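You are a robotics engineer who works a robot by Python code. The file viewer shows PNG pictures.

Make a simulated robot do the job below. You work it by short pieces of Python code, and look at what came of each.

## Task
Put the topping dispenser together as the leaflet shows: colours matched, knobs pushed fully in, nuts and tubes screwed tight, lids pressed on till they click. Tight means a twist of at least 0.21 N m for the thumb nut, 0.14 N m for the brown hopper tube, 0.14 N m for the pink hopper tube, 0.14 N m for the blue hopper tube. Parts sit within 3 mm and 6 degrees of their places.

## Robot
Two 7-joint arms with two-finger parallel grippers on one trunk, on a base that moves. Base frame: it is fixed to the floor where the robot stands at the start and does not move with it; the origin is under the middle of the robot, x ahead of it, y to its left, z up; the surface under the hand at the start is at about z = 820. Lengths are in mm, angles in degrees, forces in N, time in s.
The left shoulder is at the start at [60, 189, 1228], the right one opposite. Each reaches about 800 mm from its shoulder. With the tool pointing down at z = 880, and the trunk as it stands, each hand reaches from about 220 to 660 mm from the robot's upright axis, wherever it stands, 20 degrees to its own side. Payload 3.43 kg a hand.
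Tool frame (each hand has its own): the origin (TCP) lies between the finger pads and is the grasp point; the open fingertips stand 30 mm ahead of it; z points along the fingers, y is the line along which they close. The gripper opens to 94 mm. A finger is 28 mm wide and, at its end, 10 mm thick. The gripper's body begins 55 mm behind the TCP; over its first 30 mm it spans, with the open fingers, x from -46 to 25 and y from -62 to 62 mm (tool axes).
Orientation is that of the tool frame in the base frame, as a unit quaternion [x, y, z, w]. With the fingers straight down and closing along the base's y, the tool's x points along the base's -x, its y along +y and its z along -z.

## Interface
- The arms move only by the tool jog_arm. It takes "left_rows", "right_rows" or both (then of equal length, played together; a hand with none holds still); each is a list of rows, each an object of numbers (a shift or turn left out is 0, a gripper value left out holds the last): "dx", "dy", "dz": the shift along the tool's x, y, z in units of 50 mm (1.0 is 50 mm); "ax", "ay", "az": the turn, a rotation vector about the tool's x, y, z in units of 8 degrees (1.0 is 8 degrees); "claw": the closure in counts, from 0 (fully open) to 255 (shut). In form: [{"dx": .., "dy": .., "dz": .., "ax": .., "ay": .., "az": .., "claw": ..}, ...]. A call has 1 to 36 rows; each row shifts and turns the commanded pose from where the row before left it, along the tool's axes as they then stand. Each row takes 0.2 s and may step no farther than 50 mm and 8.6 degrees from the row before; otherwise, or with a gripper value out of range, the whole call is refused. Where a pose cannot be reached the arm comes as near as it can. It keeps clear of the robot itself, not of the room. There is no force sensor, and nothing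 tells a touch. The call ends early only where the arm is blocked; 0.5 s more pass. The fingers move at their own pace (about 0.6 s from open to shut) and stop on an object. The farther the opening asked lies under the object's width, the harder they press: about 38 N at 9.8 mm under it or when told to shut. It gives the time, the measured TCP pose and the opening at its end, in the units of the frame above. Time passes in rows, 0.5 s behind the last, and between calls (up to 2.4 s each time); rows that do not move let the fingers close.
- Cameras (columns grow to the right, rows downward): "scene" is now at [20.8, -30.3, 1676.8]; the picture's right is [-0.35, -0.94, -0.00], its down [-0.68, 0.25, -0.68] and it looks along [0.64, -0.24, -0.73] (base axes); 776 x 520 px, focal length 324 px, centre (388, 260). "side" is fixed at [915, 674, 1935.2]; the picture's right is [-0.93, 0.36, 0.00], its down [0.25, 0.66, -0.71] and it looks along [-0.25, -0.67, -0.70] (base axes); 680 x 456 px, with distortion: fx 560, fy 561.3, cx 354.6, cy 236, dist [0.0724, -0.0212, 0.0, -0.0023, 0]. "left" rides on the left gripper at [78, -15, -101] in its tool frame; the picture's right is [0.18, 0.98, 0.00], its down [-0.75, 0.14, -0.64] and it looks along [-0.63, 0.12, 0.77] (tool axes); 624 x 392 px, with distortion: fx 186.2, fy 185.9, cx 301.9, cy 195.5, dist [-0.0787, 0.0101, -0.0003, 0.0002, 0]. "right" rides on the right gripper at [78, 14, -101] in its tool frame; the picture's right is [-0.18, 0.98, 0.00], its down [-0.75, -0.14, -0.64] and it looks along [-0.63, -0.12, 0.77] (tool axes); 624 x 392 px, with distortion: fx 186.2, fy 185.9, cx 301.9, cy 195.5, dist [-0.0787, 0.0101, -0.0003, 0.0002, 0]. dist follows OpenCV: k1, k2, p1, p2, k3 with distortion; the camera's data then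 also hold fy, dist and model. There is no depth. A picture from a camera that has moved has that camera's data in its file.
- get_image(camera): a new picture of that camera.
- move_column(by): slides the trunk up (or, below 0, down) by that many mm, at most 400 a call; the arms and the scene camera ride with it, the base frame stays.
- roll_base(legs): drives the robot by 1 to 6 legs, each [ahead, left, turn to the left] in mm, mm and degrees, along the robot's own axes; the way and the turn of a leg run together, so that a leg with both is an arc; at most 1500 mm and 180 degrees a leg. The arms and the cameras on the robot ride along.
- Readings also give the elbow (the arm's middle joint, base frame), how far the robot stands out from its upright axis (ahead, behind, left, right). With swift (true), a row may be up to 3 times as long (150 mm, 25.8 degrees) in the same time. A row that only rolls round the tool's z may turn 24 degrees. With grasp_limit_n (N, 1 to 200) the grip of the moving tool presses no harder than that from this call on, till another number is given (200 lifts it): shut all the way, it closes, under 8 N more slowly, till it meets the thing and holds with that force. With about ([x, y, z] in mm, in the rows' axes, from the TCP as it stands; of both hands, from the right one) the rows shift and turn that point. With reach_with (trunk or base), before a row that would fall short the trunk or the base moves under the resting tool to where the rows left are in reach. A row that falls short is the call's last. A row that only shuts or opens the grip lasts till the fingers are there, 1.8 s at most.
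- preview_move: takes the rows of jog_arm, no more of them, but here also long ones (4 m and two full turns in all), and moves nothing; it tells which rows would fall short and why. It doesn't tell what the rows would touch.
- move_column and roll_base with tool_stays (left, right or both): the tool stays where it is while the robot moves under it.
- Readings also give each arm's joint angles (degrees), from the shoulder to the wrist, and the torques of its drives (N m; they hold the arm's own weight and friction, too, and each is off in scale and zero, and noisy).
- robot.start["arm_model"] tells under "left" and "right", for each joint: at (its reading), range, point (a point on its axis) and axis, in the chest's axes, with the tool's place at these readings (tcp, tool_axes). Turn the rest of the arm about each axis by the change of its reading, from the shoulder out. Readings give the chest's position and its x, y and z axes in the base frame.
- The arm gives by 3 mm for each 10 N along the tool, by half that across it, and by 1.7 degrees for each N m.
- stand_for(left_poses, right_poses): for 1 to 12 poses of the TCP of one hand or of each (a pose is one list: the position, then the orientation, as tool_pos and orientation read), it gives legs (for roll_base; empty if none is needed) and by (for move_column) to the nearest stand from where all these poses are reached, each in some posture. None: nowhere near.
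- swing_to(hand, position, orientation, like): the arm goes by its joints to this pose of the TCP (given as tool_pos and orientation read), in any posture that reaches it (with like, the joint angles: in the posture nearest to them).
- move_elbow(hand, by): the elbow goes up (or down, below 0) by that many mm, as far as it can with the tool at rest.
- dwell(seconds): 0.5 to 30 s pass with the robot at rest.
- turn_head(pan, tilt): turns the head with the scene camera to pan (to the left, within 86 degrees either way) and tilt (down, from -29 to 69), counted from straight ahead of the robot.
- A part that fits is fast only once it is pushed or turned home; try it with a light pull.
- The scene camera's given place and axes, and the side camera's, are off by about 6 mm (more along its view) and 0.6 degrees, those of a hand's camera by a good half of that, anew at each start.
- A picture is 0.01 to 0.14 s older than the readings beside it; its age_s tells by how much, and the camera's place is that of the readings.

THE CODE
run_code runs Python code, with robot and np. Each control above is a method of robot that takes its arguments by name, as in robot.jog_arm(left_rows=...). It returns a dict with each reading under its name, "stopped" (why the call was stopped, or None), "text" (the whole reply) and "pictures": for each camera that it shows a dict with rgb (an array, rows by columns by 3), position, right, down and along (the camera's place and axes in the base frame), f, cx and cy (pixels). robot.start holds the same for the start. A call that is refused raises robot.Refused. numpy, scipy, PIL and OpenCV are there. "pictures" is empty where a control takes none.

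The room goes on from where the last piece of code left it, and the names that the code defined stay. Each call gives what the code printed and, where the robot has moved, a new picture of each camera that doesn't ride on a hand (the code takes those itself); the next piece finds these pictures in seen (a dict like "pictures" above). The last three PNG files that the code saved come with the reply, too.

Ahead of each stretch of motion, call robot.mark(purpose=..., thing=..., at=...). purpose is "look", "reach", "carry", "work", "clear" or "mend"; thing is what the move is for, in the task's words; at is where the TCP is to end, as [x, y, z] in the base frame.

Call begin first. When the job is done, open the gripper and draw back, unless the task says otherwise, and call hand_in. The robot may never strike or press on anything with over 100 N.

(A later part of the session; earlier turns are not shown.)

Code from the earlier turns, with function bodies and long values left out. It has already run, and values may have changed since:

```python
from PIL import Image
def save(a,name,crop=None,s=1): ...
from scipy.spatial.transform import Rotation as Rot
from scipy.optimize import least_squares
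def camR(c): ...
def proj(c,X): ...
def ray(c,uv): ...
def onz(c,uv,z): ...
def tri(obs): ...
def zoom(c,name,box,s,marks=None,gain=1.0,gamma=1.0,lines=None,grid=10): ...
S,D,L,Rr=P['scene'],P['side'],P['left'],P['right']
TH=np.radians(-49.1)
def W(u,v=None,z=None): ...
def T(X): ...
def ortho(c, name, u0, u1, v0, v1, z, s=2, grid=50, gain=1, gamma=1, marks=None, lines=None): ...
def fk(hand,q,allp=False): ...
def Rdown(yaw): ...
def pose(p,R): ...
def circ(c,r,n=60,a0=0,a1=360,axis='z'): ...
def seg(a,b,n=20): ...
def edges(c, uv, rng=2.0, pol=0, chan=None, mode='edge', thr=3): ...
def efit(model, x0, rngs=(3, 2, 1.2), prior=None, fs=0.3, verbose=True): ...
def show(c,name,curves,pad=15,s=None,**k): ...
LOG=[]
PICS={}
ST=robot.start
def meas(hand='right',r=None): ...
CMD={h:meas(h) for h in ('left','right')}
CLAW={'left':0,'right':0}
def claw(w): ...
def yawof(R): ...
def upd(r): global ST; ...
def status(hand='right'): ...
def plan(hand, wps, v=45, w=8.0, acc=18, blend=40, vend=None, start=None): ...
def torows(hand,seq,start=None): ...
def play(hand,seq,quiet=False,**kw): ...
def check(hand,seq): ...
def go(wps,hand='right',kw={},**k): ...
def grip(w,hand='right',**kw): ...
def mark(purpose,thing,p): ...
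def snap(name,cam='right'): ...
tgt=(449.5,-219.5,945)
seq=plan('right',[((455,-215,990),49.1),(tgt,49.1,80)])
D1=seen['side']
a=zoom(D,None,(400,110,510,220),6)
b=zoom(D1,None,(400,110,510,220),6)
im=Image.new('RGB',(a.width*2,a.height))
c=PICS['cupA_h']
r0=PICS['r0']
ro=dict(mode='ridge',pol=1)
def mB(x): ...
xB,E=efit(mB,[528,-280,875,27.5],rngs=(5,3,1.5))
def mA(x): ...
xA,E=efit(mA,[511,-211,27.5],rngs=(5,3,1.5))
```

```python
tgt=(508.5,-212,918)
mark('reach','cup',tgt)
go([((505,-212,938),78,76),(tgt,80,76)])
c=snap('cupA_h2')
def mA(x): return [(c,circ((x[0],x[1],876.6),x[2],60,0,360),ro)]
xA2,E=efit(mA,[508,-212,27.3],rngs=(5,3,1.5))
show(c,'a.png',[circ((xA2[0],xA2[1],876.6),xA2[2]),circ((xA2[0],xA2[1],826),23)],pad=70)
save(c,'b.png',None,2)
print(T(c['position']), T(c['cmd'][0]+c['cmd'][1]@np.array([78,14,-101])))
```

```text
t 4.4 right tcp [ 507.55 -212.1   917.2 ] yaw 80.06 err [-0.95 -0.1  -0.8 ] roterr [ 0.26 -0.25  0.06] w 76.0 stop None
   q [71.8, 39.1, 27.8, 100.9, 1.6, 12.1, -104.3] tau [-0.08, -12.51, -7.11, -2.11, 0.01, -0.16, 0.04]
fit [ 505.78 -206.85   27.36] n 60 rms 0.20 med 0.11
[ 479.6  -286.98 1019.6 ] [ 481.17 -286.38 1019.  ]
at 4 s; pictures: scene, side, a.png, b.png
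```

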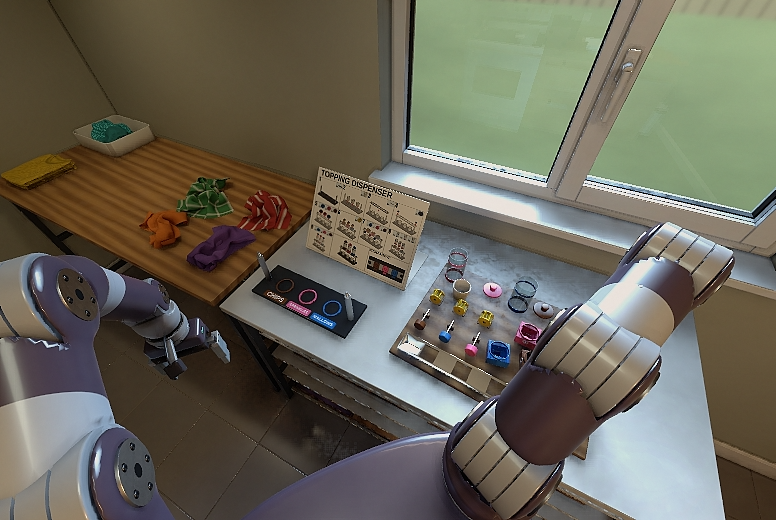

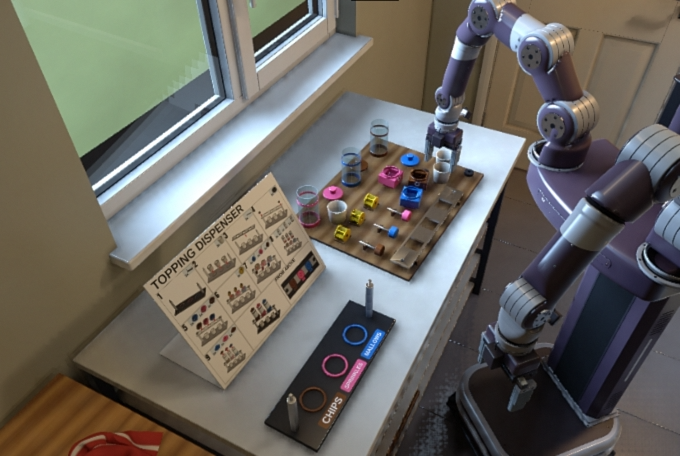

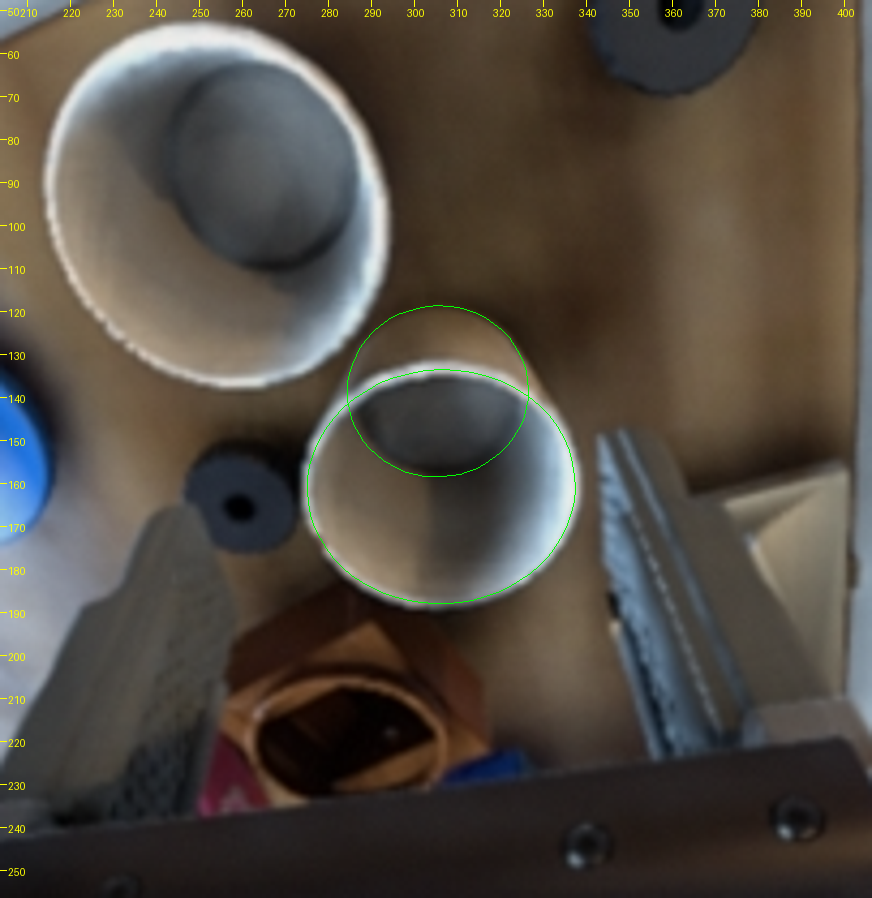

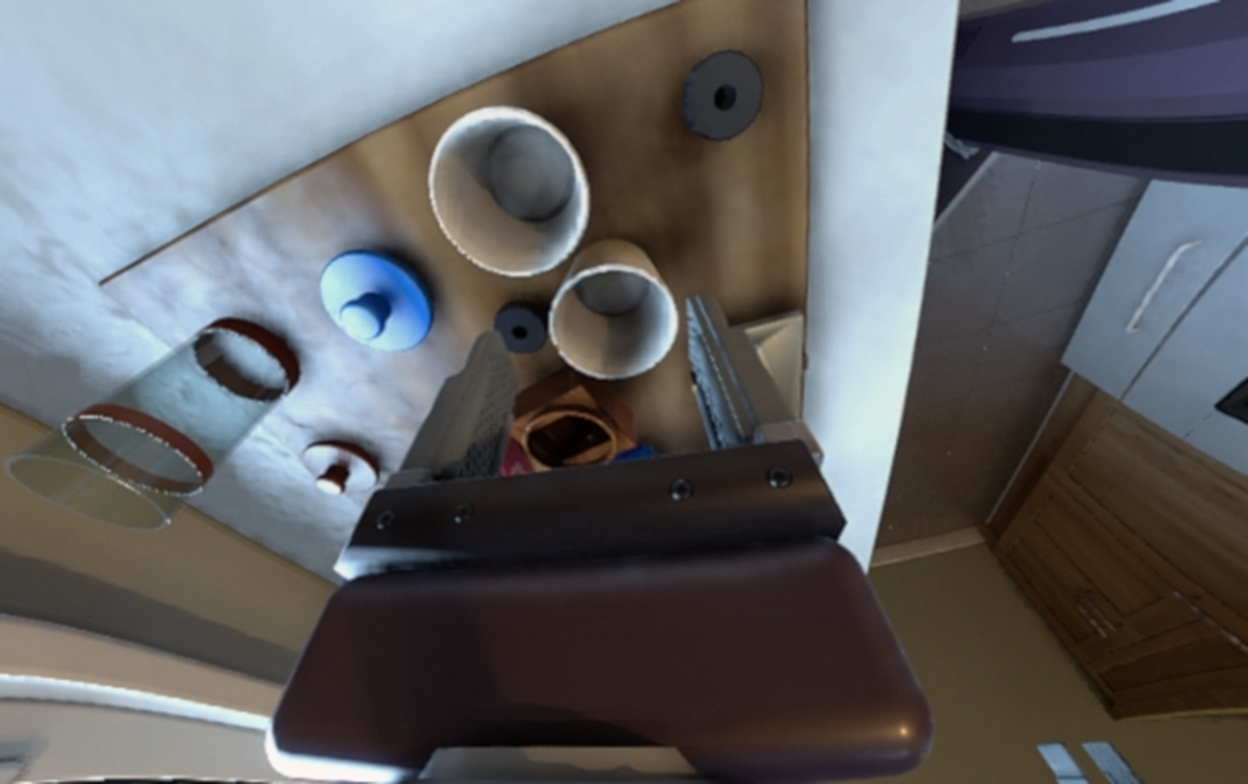

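```python
c0,c1,c2=PICS['r0'],PICS['cupA_h'],PICS['cupA_h2']
for cc in (c1,c2):
    def m(x): return [(cc,circ((x[0],x[1],876.6),x[2],60,0,360),ro)]
    efit(m,[526,-275,27.3],rngs=(5,3,1.5))
for cc in (c1,c2):
    def m(x): return [(cc,circ((x[0],x[1],840),x[2],60,0,360),{})]
    p=T(onz(cc,(265,92) if cc is c1 else (361.5,48),840)); efit(m,[p[0],p[1],15],rngs=(3,1.5))
for cc in (c0,c2):
    def m(x): return [(cc,circ((x[0],x[1],840),x[2],60,0,360),{})]
    p=T(onz(cc,(264,90) if cc is c0 else (259,165.5),840)); efit(m,[p[0],p[1],15],rngs=(3,1.5))
for cc in (c0,c1,c2):
    R=camR(cc); pc,Rc=cc['cmd']; pm,Rm=cc['tcp']
    print('cam in cmd frame',Rc.T@(cc['position']-pc),'in meas',Rm.T@(cc['position']-pm), np.degrees(Rot.from_matrix(R@Rc).as_rotvec()), np.degrees(Rot.from_matrix(R@Rm).as_rotvec()))
zoom(c2,'a.png',(30,100,230,280),5)
zoom(c1,'b.png',(130,10,400,260),4)
```

```text
fit [ 525.93 -274.6    27.33] n 48 rms 0.35 med 0.14
fit [ 523.48 -271.28   27.19] n 23 rms 0.80 med 0.47
fit [ 439.25 -275.01   15.17] n 60 rms 0.59 med 0.29
fit [ 436.87 -269.8    15.45] n 56 rms 0.68 med 0.54
fit [ 564.18 -209.97   15.49] n 60 rms 0.55 med 0.20
fit [ 561.59 -202.19   15.18] n 46 rms 0.81 med 0.39
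cam in cmd frame [  78.1    12.6  -101.94] in meas [  78.1    12.6  -101.94] [ 29.05  34.85 -96.04] [ 29.05  34.85 -96.04]
cam in cmd frame [  78.5    15.17 -102.3 ] in meas [  77.8   14.  -101.2] [ 28.98  34.92 -96.04] [ 28.98  34.92 -96.04]
cam in cmd frame [  78.86   15.44 -101.6 ] in meas [  78.04   14.25 -102.86] [ 29.2   35.21 -95.89] [ 29.07  34.85 -96.07]
at 4 s; pictures: a.png, b.png
```

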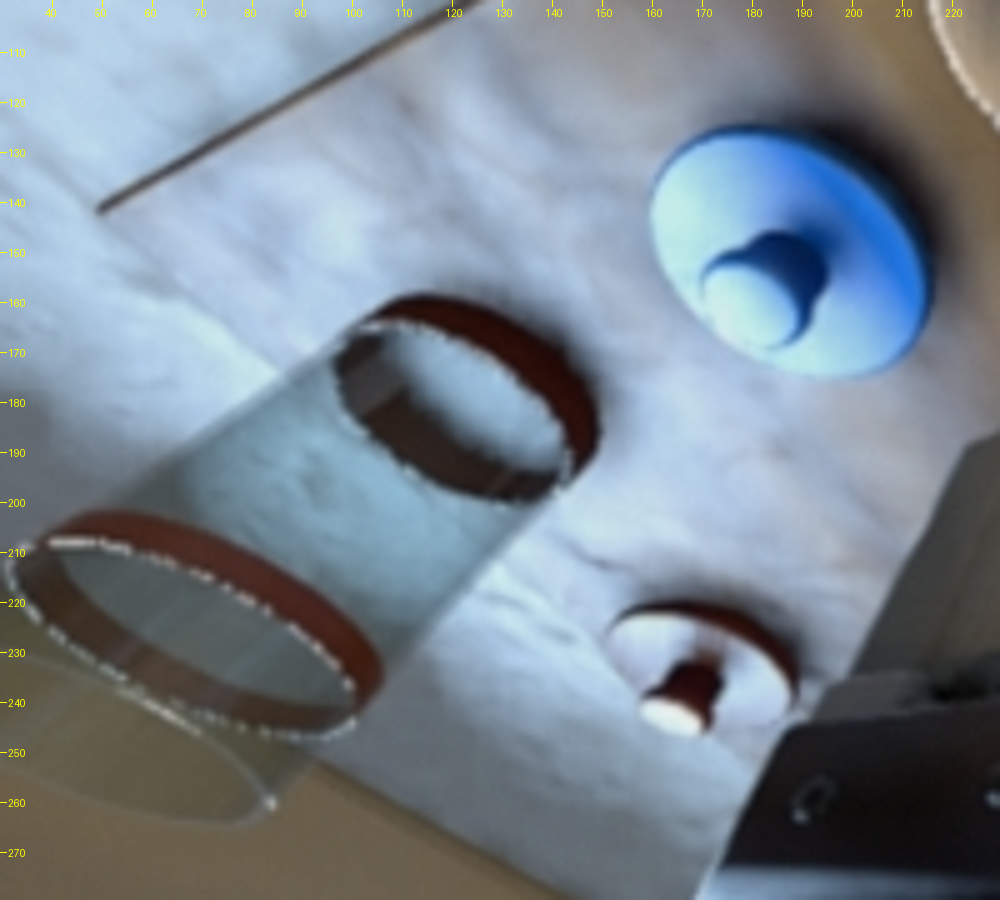

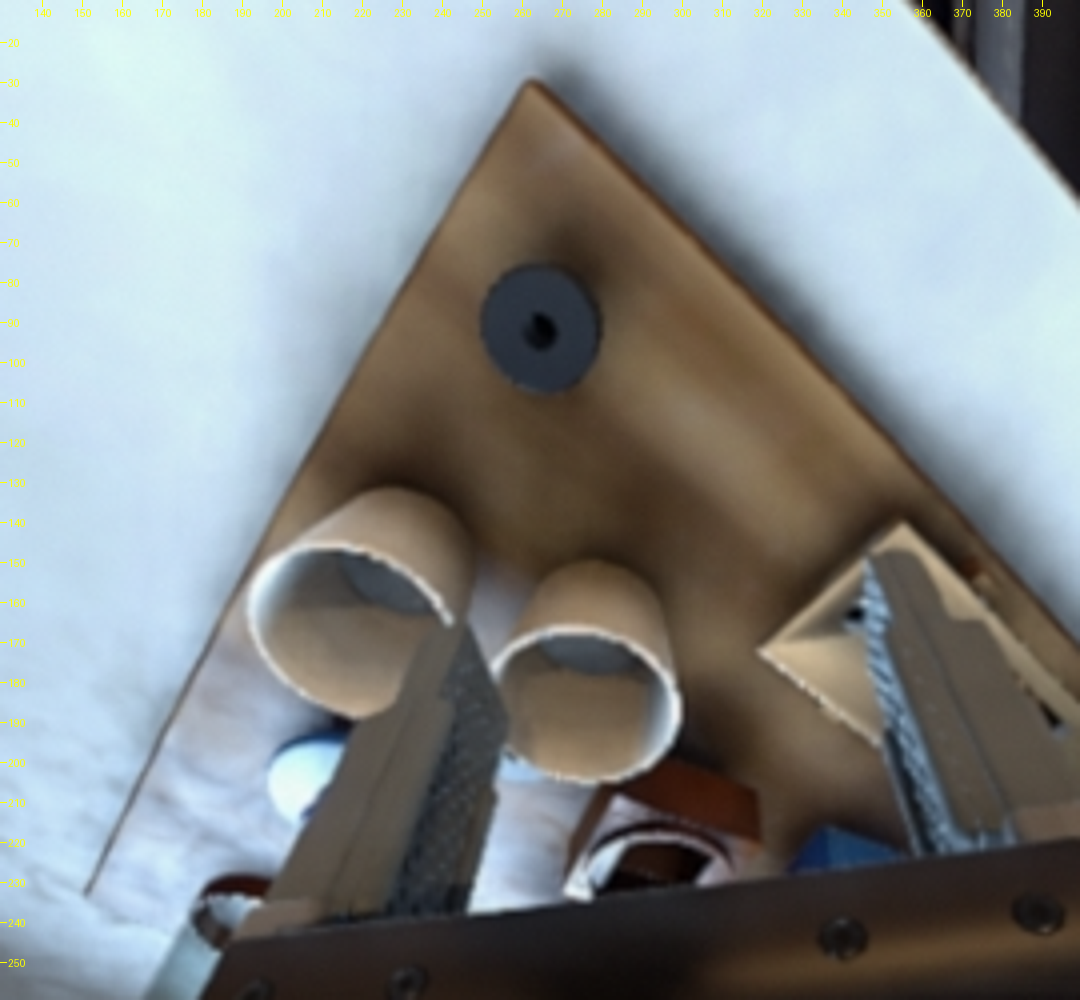

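```python
Rtc0=np.mean([camR(cc)@cc['tcp'][1] for cc in (c0,c1,c2)],0); u_,s_,vt_=np.linalg.svd(Rtc0); Rtc0=u_@vt_
print(np.round(Rtc0,4).tolist())
ttc0=np.array([78,14,-101.])
def toolcam(c,d=np.zeros(6)):
    o={k:c[k] for k in ('rgb','f','fy','cx','cy','dist')}
    R=Rtc0@Rot.from_rotvec(np.radians(d[3:])).as_matrix().T
    o['position']=ttc0+d[:3]; o['right'],o['down'],o['along']=R; return o
def fingers(w):
    out=[]
    for s in (1,-1):
        y0=s*w/2;y1=s*(w/2+10)
        out.append(np.array([[14,y0,-30],[14,y0,30],[-14,y0,30],[-14,y0,-30]],float)); out.append(np.array([[14,y0,30],[14,y1,30],[14,y1,10]],float))
    return out
ims=[]
for cc in (c0,c1,c2):
    tc=toolcam(cc)
    ims.append(zoom(cc,None,(190,135,420,245),5.5,lines=[proj(tc,f) for f in fingers(cc['w'])],gamma=0.7))
for i,n in enumerate('abc'): ims[i].save(n+'.png')
```

```text
[[-0.1839, 0.9829, -0.001], [-0.7534, -0.1416, -0.6422], [-0.6314, -0.1174, 0.7666]]
at 4 s; pictures: a.png, b.png, c.png
```

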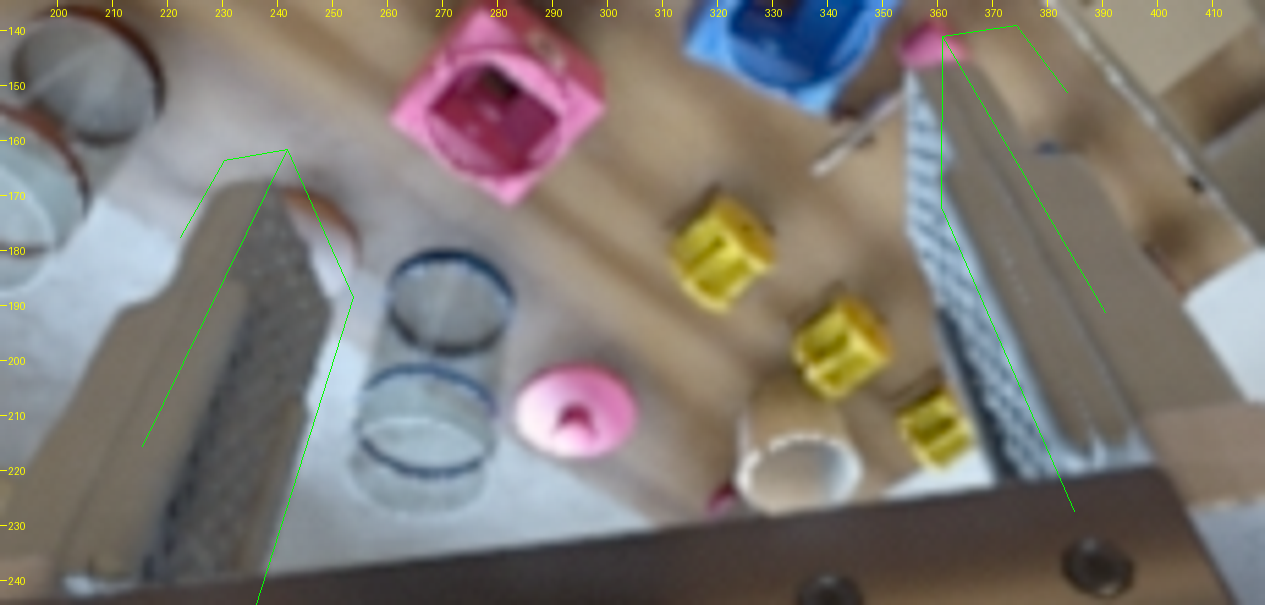

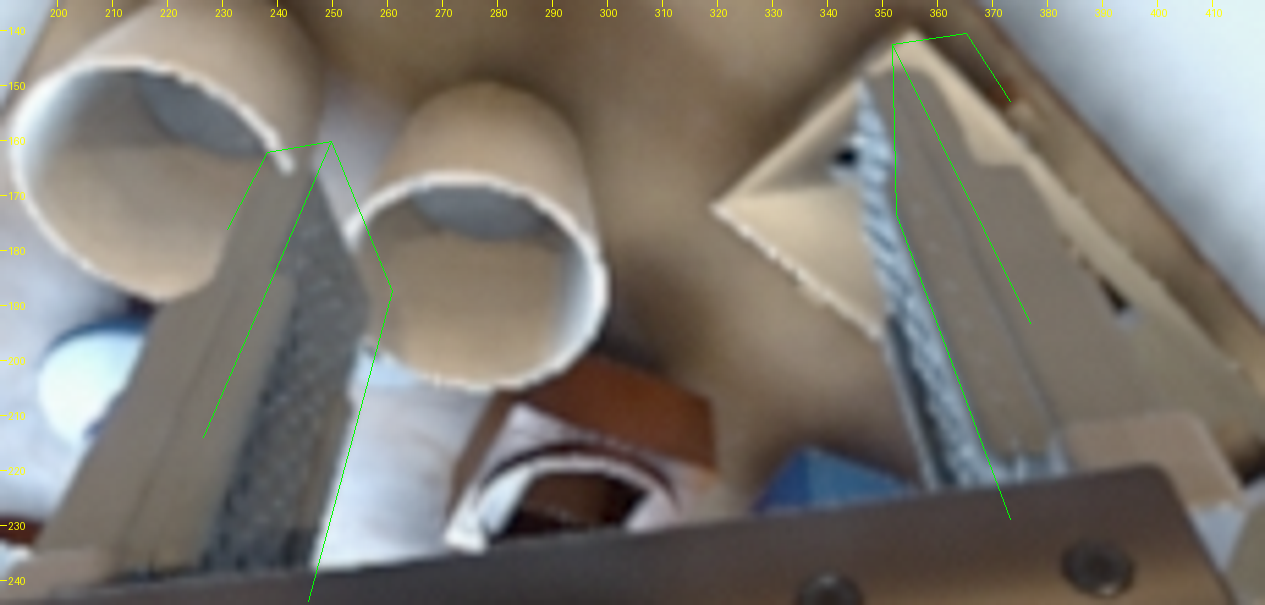

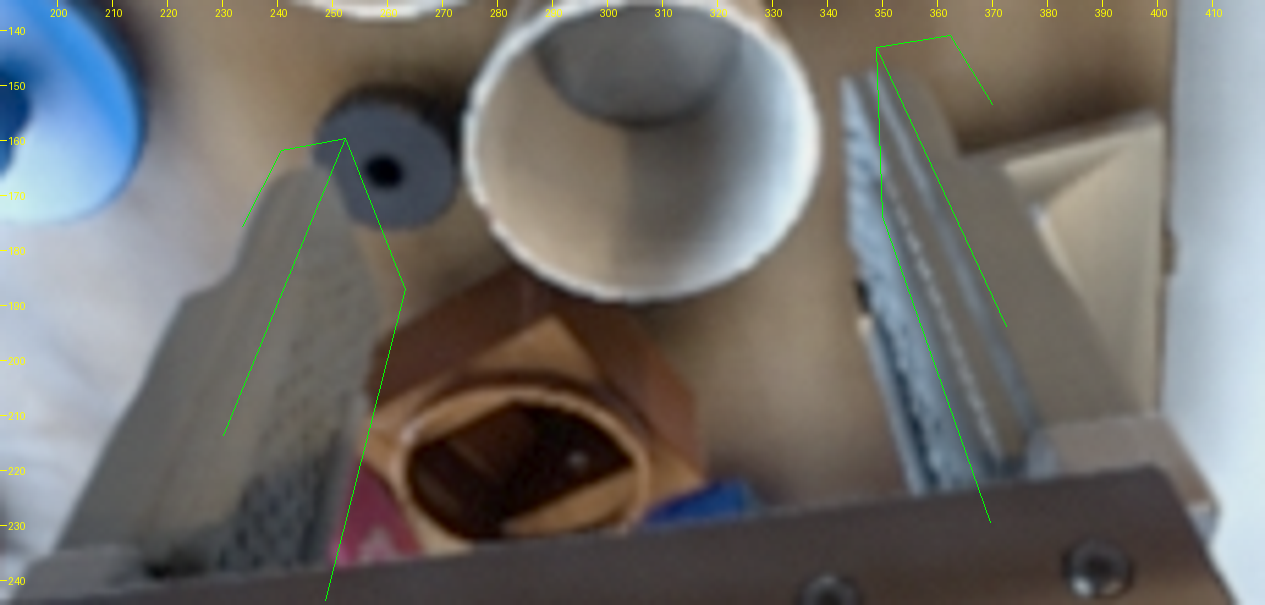

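```python
def toolpose(c):
    # fuse the TCP reading and the camera reading
    R=Rtc0.T@camR(c); R=R.T
    pm,Rm=c['tcp']
    R=R@Rot.from_rotvec(0.3*Rot.from_matrix(R.T@Rm).as_rotvec()).as_matrix()
    p=0.5*(pm+(c['position']-R@ttc0))
    return p,R
MOUNT=np.zeros(6)
def cal(c,d=None,e=np.zeros(6)):
    d=MOUNT if d is None else d
    if 'tp' not in c: c['tp']=toolpose(c)
    p,R=c['tp']; p=p+W(e[:3]); R=Rot.from_rotvec(W(np.radians(e[3:]))).as_matrix()@R
    o=toolcam(c,d); Rc=np.array([o['right'],o['down'],o['along']])@R.T
    o['position']=p+R@o['position']; o['right'],o['down'],o['along']=Rc; o['tool']=(p,R); return o
def circedges(c,ctr,r,arcs=((0,360),),opt={},rngs=(4,2,1.2)):
    cc=cal(c)
    def m(x): return [(cc,circ((x[0],x[1],ctr[2]),x[2],max(6,int((b-a)/6)),a,b),opt) for a,b in arcs]
    x,E=efit(m,[ctr[0],ctr[1],r],rngs=rngs)
    return np.concatenate([e[ok] for e,n,ok in E])
def circres(cc,e,x):
    X=T(onz(cc,e,x[2])); d=X[:,:2]-x[:2]; r=np.linalg.norm(d,axis=1)
    Q=np.c_[x[:2]+d/r[:,None]*x[3],np.full(len(r),x[2])]
    tn=np.c_[-d[:,1]/r,d[:,0]/r,0*r]
    q=proj(cc,W(Q)); t=proj(cc,W(Q+0.1*tn))-q; t/=np.linalg.norm(t,axis=1,keepdims=True)
    return (e-q)[:,0]*t[:,1]-(e-q)[:,1]*t[:,0]
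CO=[];PO=[];LM={}
def addc(name,view,ctr,r,**k):
    CO.append((name,view,circedges(PICS[view],ctr,r,**k))); LM.setdefault(name,np.r_[ctr,r].astype(float))
def addp(name,obs):
    for v,uv in obs: PO.append((name,v,np.array(uv,float)))
    if name not in LM: LM[name]=T(tri([(cal(PICS[v]),uv) for v,uv in obs])[0])
addc('cupB','r0',(526,-275,876.6),27.2,opt=ro)
addc('cupB','cupA_h',(526,-275,876.6),27.2,opt=ro,arcs=((-30,30),(140,330)))
addc('cupB','cupA_h2',(523.5,-269.5,876.6),27.2,opt=ro,rngs=(6,4,2,1.2))
addc('cupA','cupA_h',(508.3,-212,876.6),27.2,opt=ro,arcs=((0,280),))
addc('cupA','cupA_h2',(505.8,-207,876.6),27.2,opt=ro)
addp('nut1',[('r0',(264,90)),('cupA_h2',(259.3,165.6))])
addp('nut2',[('cupA_h',(264.3,92)),('cupA_h2',(361.8,48))])
addp('boardBR',[('r0',(167.3,145.3)),('cupA_h',(150.5,233.3)),('cupA_h2',(49.3,141.5))])
addp('lidBlueK',[('r0',(224,109)),('cupA_h2',(179.7,160.7))])
addp('brFR',[('r0',(339,27.7)),('cupA_h',(355,140)),('cupA_h2',(400.5,155))])
addp('brBR',[('r0',(312.8,60)),('cupA_h',(318.7,172))])
FO=[(93.9,[(238,167.3),(249.3,191.5),(354.3,146.5),(354.5,175.5)]),(80.3,[(246,165.7),(256.3,189.7),(345.3,148.3),(346,177)]),(76,[(248.5,164.7),(258,188.5),(342.7,148.7),(343.7,177.3)])]
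VE={}
def BA(verbose=True):
    global MOUNT,FING
    views=sorted({o[1] for o in CO+PO}); names=sorted({o[0] for o in CO+PO})
    x0=np.concatenate([MOUNT,[13,30,0]]+[VE.get(v,np.zeros(6)) for v in views]+[LM[n] for n in names])
    def unpack(x):
        i=9; ve={};lm={}
        for v in views: ve[v]=x[i:i+6]; i+=6
        for n in names: lm[n]=x[i:i+len(LM[n])]; i+=len(LM[n])
        return x[:6],x[6:9],ve,lm
    def res(x):
        d,f,ve,lm=unpack(x); r=[d/np.array([4,4,4,.4,.4,.4]),(f-[13,30,0])/np.array([1.5,1,0.7])]
        cs={v:cal(PICS[v],d,ve[v]) for v in views}
        for v in views: r.append(ve[v]/np.array([.55,.55,.55,.07,.07,.07]))
        for n,v,e in CO: r.append(circres(cs[v],e,lm[n])/0.25*np.sqrt(min(1,10/len(e))))
        for n,v,uv in PO: r.append((proj(cs[v],W(lm[n][:3]))-uv)/0.5)
        tc=toolcam(c0,d)
        for w,o in FO:
            h=w/2+f[2]; r.append((proj(tc,np.array([[f[0],-h,f[1]],[-f[0],-h,f[1]],[f[0],h,f[1]],[-f[0],h,f[1]]]))-np.array(o)).ravel()/1.0)
        return np.concatenate(r)
    s=least_squares(res,x0,loss='soft_l1'); d,f,ve,lm=unpack(s.x)
    sd=np.sqrt(np.diag(np.linalg.inv(s.jac.T@s.jac)))
    MOUNT=d; FING=f; VE.update(ve); LM.update(lm)
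    print('mount',d,'sd',sd[:6],'finger',f,'cost',s.cost,len(s.fun))
    if verbose:
        for v in views: print(v,ve[v])
        for n in names: print(n,lm[n])
BA()
def cv(name): return cal(PICS[name],None,VE.get(name,np.zeros(6)))
for n,v,uv in PO: print(n,v,proj(cv(v),W(LM[n]))-uv)
```

```text
fit [ 525.8  -275.36   27.15] n 60 rms 0.21 med 0.10
fit [ 525.77 -274.45   27.41] n 40 rms 0.17 med 0.14
fit [ 523.02 -269.6    27.33] n 57 rms 0.40 med 0.19
fit [ 508.13 -212.08   27.27] n 46 rms 0.23 med 0.10
fit [ 505.8  -207.38   27.18] n 60 rms 0.20 med 0.10
mount [ 4.24  4.26 -1.95 -0.38  0.02 -0.09] sd [1.31 0.99 2.14 0.24 0.19 0.28] finger [13.31 30.11  0.47] cost 30.711292424619614 342
cupA_h [ 0.07  0.27 -0.06  0.   -0.01  0.03]
cupA_h2 [ 0.46 -0.48  0.13 -0.   -0.   -0.01]
r0 [-0.65  0.12 -0.06  0.01  0.02 -0.02]
boardBR [ 785.12 -326.36  829.39]
brBR [ 466.57 -171.24  849.14]
brFR [ 408.69 -167.76  847.21]
cupA [ 500.02 -211.85  879.79   26.95]
cupB [ 517.   -273.6   880.21   26.94]
lidBlueK [ 621.35 -249.49  859.28]
nut1 [ 553.93 -208.89  846.86]
nut2 [ 431.47 -274.32  845.03]
nut1 r0 [-0.08  0.05]
nut1 cupA_h2 [ 0.06 -0.01]
nut2 cupA_h [0.21 0.23]
nut2 cupA_h2 [-0.02 -0.23]
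boardBR r0 [-0.16  0.  ]
boardBR cupA_h [0.15 0.36]
boardBR cupA_h2 [ 0.06 -0.18]
lidBlueK r0 [ 0.02 -0.01]
lidBlueK cupA_h2 [-0.01 -0.  ]
brFR r0 [ 0.04 -0.05]
brFR cupA_h [-0.25 -0.72]
brFR cupA_h2 [-0.05  0.92]
brBR r0 [-0.24  0.01]
brBR cupA_h [ 0.18 -0.01]
at 4 s; pictures: none, as the robot has not moved
```

```python
tgt=(500.8,-211.8,886)
mark('reach','cup',tgt)
seq=plan('right',[((501.5,-211.8,908),),(tgt,)],blend=8)
play('right',seq+[(seq[-1][0],seq[-1][1],255)],grasp_limit_n=12)
c=snap('cupA_g'); cc=cal(c)
def mA(x): return [(cc,circ(x[:3],26.95,25,a,b),ro) for a,b in ((215,305),(35,125))]
x,E=efit(mA,[500,-212,880],rngs=(4,2,1.2))
print(T(cc['tool'][0]))
show(cc,'a.png',[circ(x[:3],26.95),circ((x[0],x[1],829),23)],pad=50)
```

```text
t 7.4 right tcp [ 499.56 -212.45  886.8 ] yaw 80.06 err [-1.24 -0.65  0.8 ] roterr [-0.05 -0.1   0.06] w 54.8 stop None
   q [72.0, 43.5, 29.5, 98.8, 0.6, 8.1, -103.5] tau [0.08, -11.92, -7.34, -2.2, -0.08, -0.07, 0.07]
fit [ 500.23 -212.38  879.43] n 50 rms 0.28 med 0.10
[ 499.96 -212.42  886.43]
at 7 s; pictures: scene, side, a.png
```

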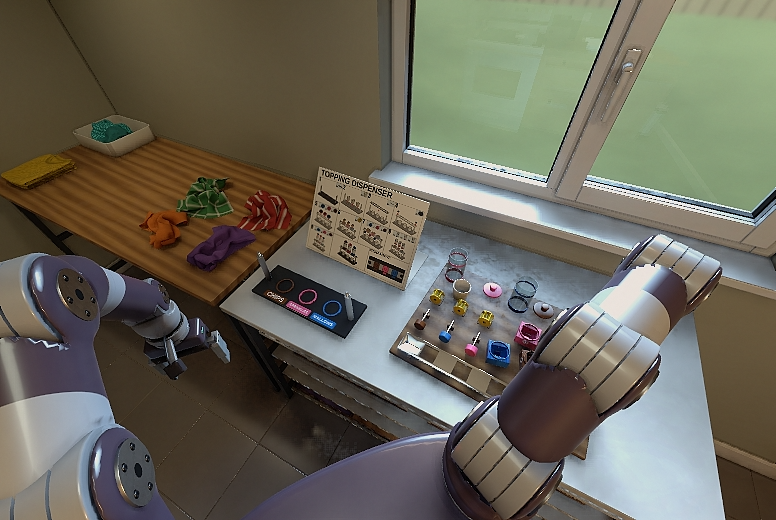

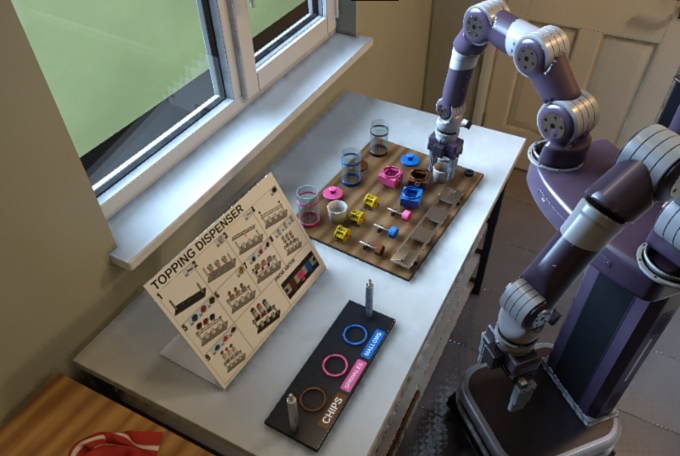

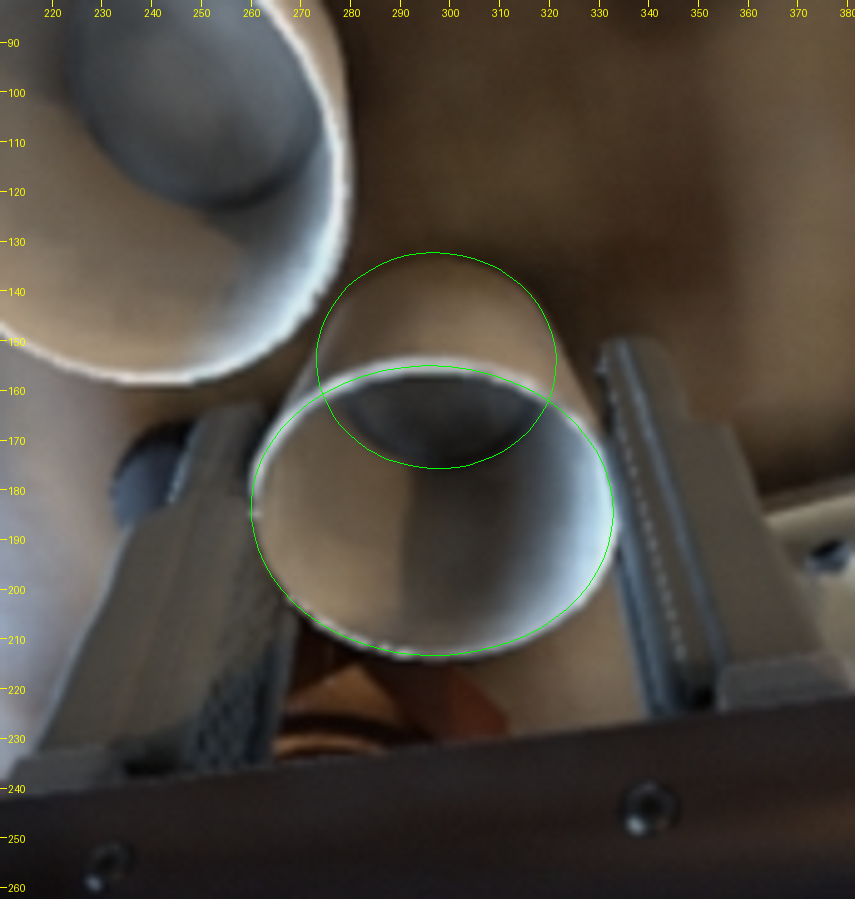

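```python
def basepose(r=None):
    x,y,h=(r or ST)['robot x, y, heading']; return np.array([x,y,0.]),h
def roll_to(uc,vc,hd,**kw):
    # hd: heading relative to the table's u axis
    p0,h0=basepose(); h1=hd+np.degrees(TH); dh=h1-h0
    d=W(uc,vc,0)-p0; a=np.radians(h0+dh/2); k=np.sinc(np.radians(dh/2)/np.pi)
    leg=[float((d[0]*np.cos(a)+d[1]*np.sin(a))/k),float((-d[0]*np.sin(a)+d[1]*np.cos(a))/k),float(dh)]
    r=robot.roll_base(legs=[leg],**kw); p1,h1=basepose(r)
    Rz=Rot.from_euler('z',h1-h0,degrees=True).as_matrix()
    for h in CMD:
        if kw.get('tool_stays') in (h,'both'): continue
        CMD[h]=(p1+Rz@(CMD[h][0]-p0),Rz@CMD[h][1])
    upd(r); print('leg',np.array(leg),'base',T(p1),h1-np.degrees(TH),r['stopped']); status()
    return r
mark('carry','cup',(455,437,960))
go([((500.8,-211.8,975),)])
roll_to(10,191,62)
c=snap('cupA_c1'); save(c,'a.png',None,2)
print(ST['text'])
```

```text
t 8.8 right tcp [ 500.66 -211.95  975.9 ] yaw 80.06 err [-0.14 -0.15  0.9 ] roterr [ 0.05 -0.15  0.06] w 54.8 stop None
   q [72.1, 29.4, 25.9, 107.1, 0.4, 17.5, -103.3] tau [-0.37, -10.89, -7.79, -3.02, -0.03, -0.02, 0.05]
leg [164.58 100.6   12.9 ] base [  9.63 190.11   0.  ] 62.1 None
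t 10.8 right tcp [545.27  99.34 975.6 ] yaw 93.15 err [0.19 1.73 0.6 ] roterr [0.   0.   0.15] w 54.8 stop None
   q [72.0, 29.4, 25.8, 107.0, 0.3, 17.7, -103.2] tau [0.22, -10.81, -7.69, -3.04, -0.07, -0.09, 0.07]
time: 10.8
left_tool_pos: [545.0, 465.3, 1036.3]
left_orientation: [-0.114, 0.993, -0.001, -0.002]
left_gripper_width: 94.0
left_joint angles: [8.6, 28.7, 20.7, 95.5, -0.1, 35.2, -8.6]
left_joint torques: [0.31, -13.33, -8.72, -3.43, 0.11, 0.01, 0.08]
left_elbow: [372.4, 397.3, 1442.7]
right_tool_pos: [432.1, -347.1, 975.6]
right_orientation: [-0.375, 0.927, 0.0, 0.0]
right_gripper_width: 54.8
right_joint angles: [72.0, 29.4, 25.8, 107.0, 0.3, 17.7, -103.2]
right_joint torques: [0.22, -10.81, -7.69, -3.04, -0.07, -0.09, 0.07]
right_elbow: [370.4, -251.6, 1424.9]
trunk travel left (down, up): [-800.0, 190.0]
robot x, y, heading: [150.0, 117.2, 13.0]
stands out: [509.0, 261.0, 311.0, 570.0]
chest position: [155.1, 117.7, 1227.4]
chest axes: [[0.974, 0.2265, -0.0023], [-0.2265, 0.974, 0.0001], [0.0023, 0.0004, 1.0]]
head pan, tilt: [-20.3, 46.7]
at 11 s; pictures: scene, side, a.png
```

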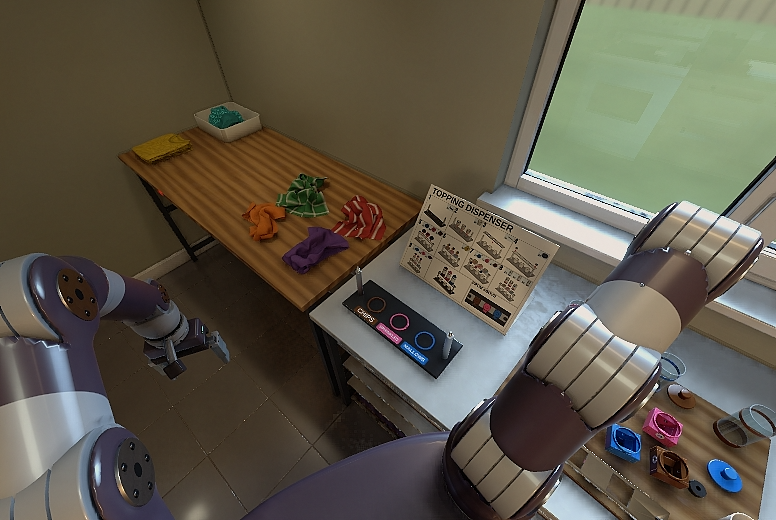

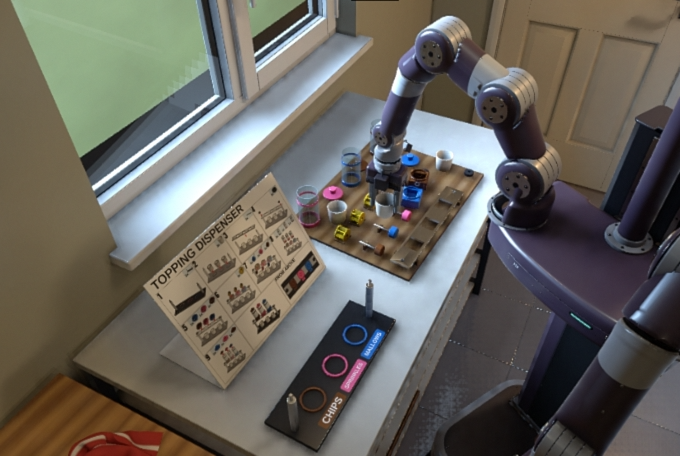

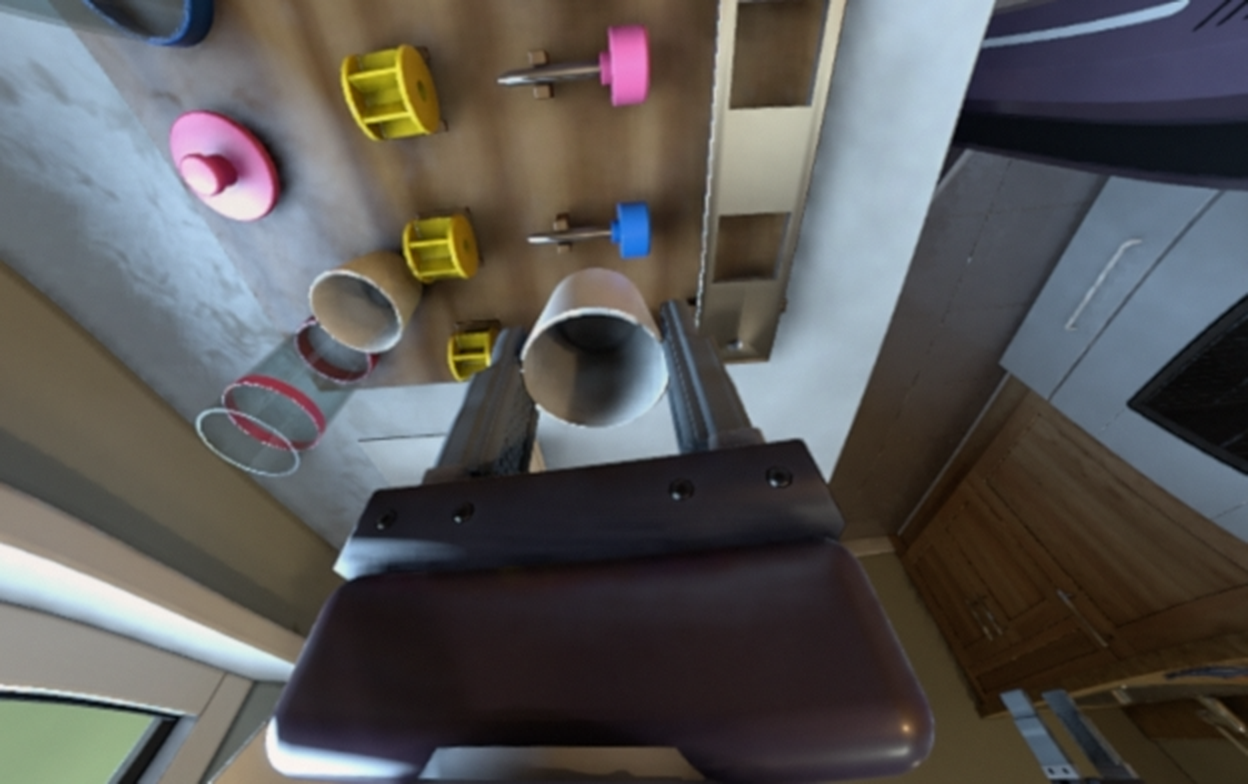

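```python
def snapavg(name,n=6,cam='right'):
    c=snap(name,cam); acc=c['rgb'].astype(float)
    for i in range(n-1): acc+=robot.get_image(camera=cam)['pictures'][cam]['rgb']
    c['rgb']=(acc/n).round().astype(np.uint8); return c
c=snapavg('cupA_c1')
zoom(c,'a.png',(160,5,340,145),7,gamma=0.8)
zoom(c,'b.png',(320,0,440,195),6,gamma=0.8)
zoom(c,'c.png',(70,40,260,250),5,gamma=0.8)
print(robot.dwell.__doc__ if hasattr(robot.dwell,'__doc__') else '')
```

```text
None
at 11 s; pictures: a.png, b.png, c.png
```

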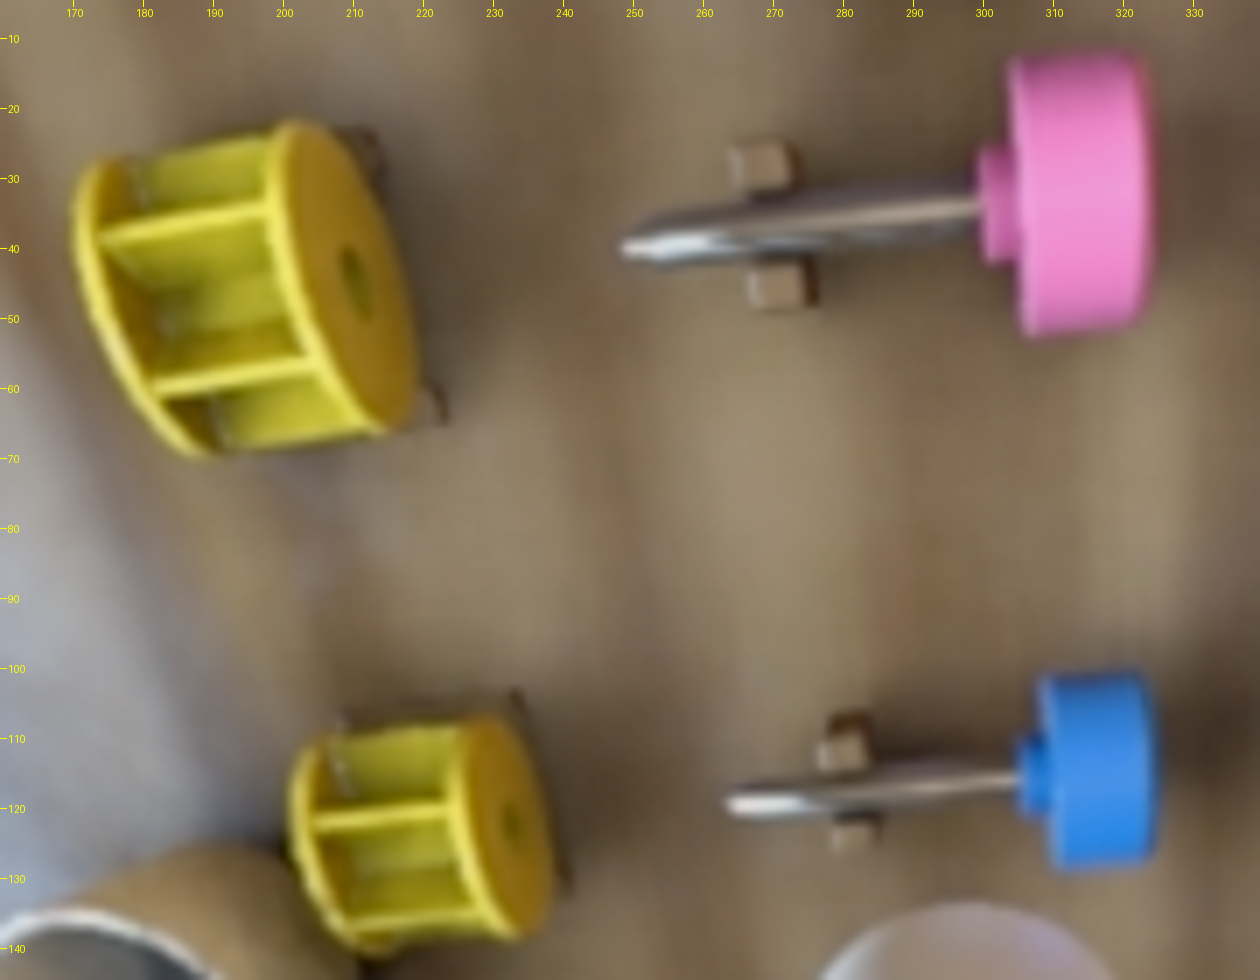

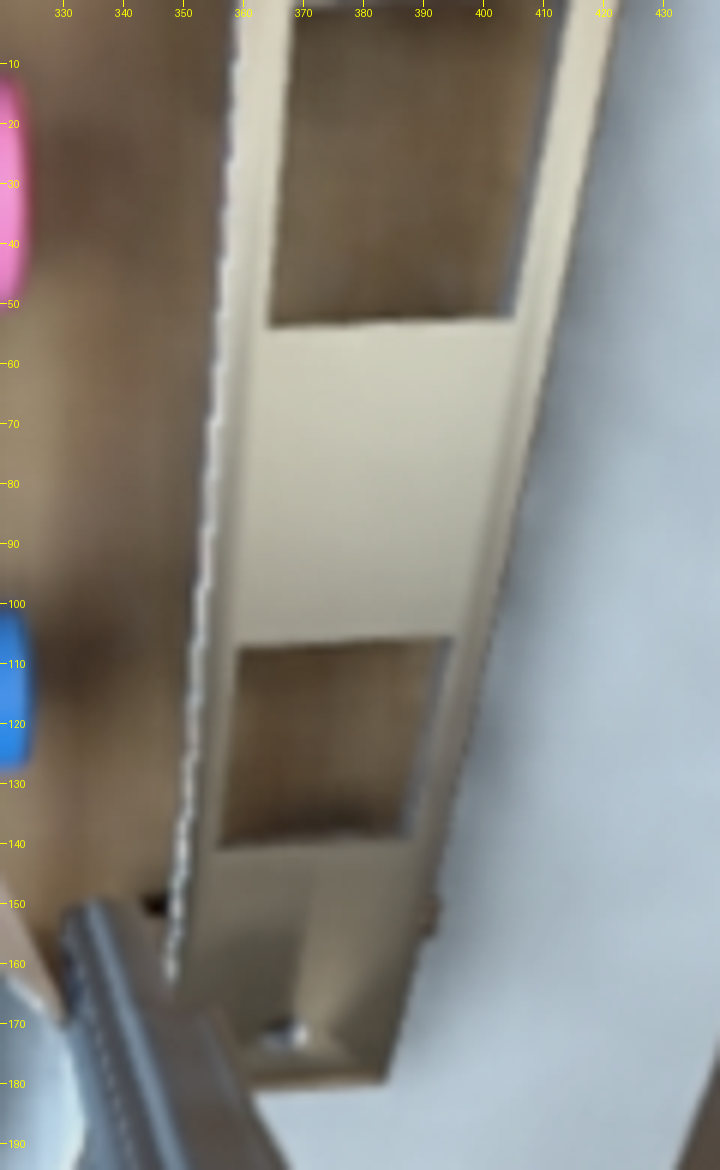

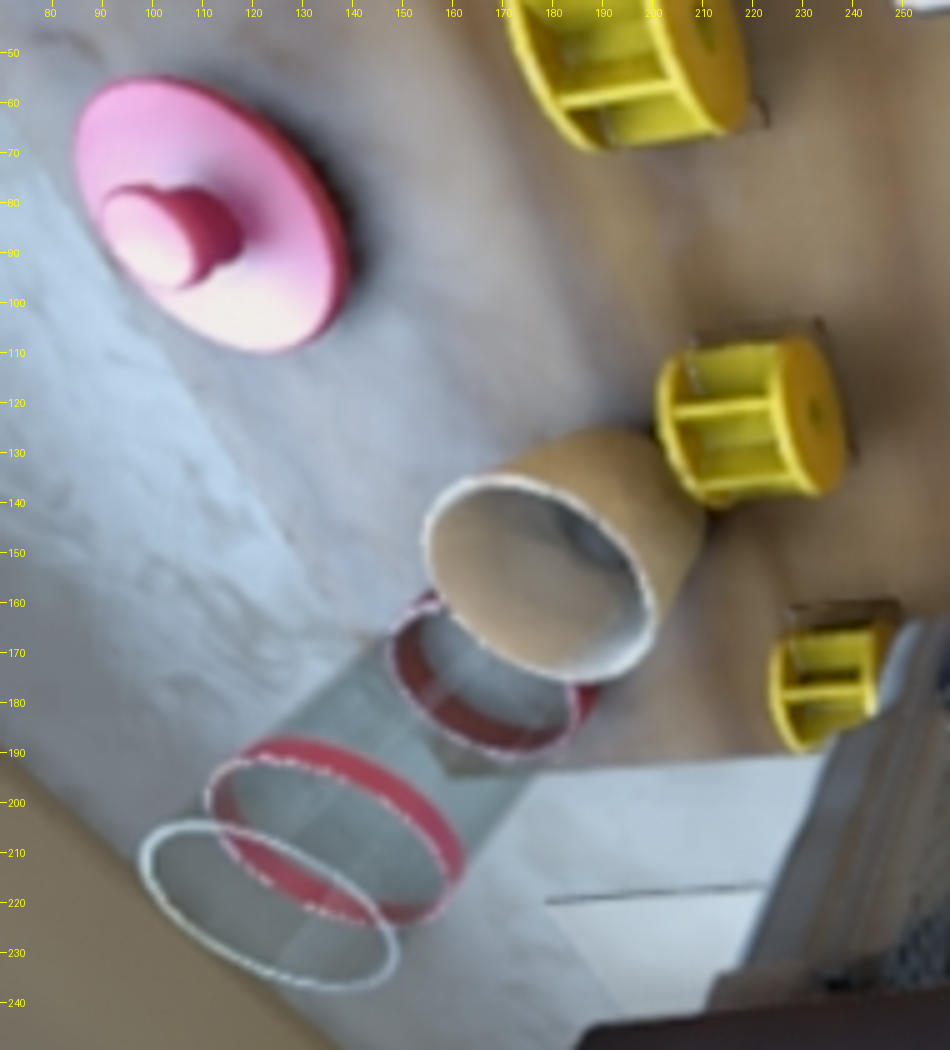

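```python
mark('carry','cup',(459,439,886))
seq=plan('right',[((505,260,1040),72),((459,439,1035),45)],blend=60)
print(len(seq),check('right',seq))
play('right',seq)
c=snapavg('ringBl_h'); save(c,'a.png',None,2)
ortho(cal(c),'b.png',360,580,300,750,830,2.8,grid=20)
```

```text
11 every row is in reach
t 13.6 right tcp [ 456.85  440.8  1035.3 ] yaw 45.09 err [-2.15  1.8   0.3 ] roterr [0.08 0.08 0.09] w 54.8 stop None
   q [13.9, 26.1, 20.0, 102.9, 0.1, 30.9, 3.1] tau [0.05, -11.79, -8.01, -3.64, 0.0, -0.15, 0.04]
at 14 s; pictures: scene, side, a.png, b.png
```

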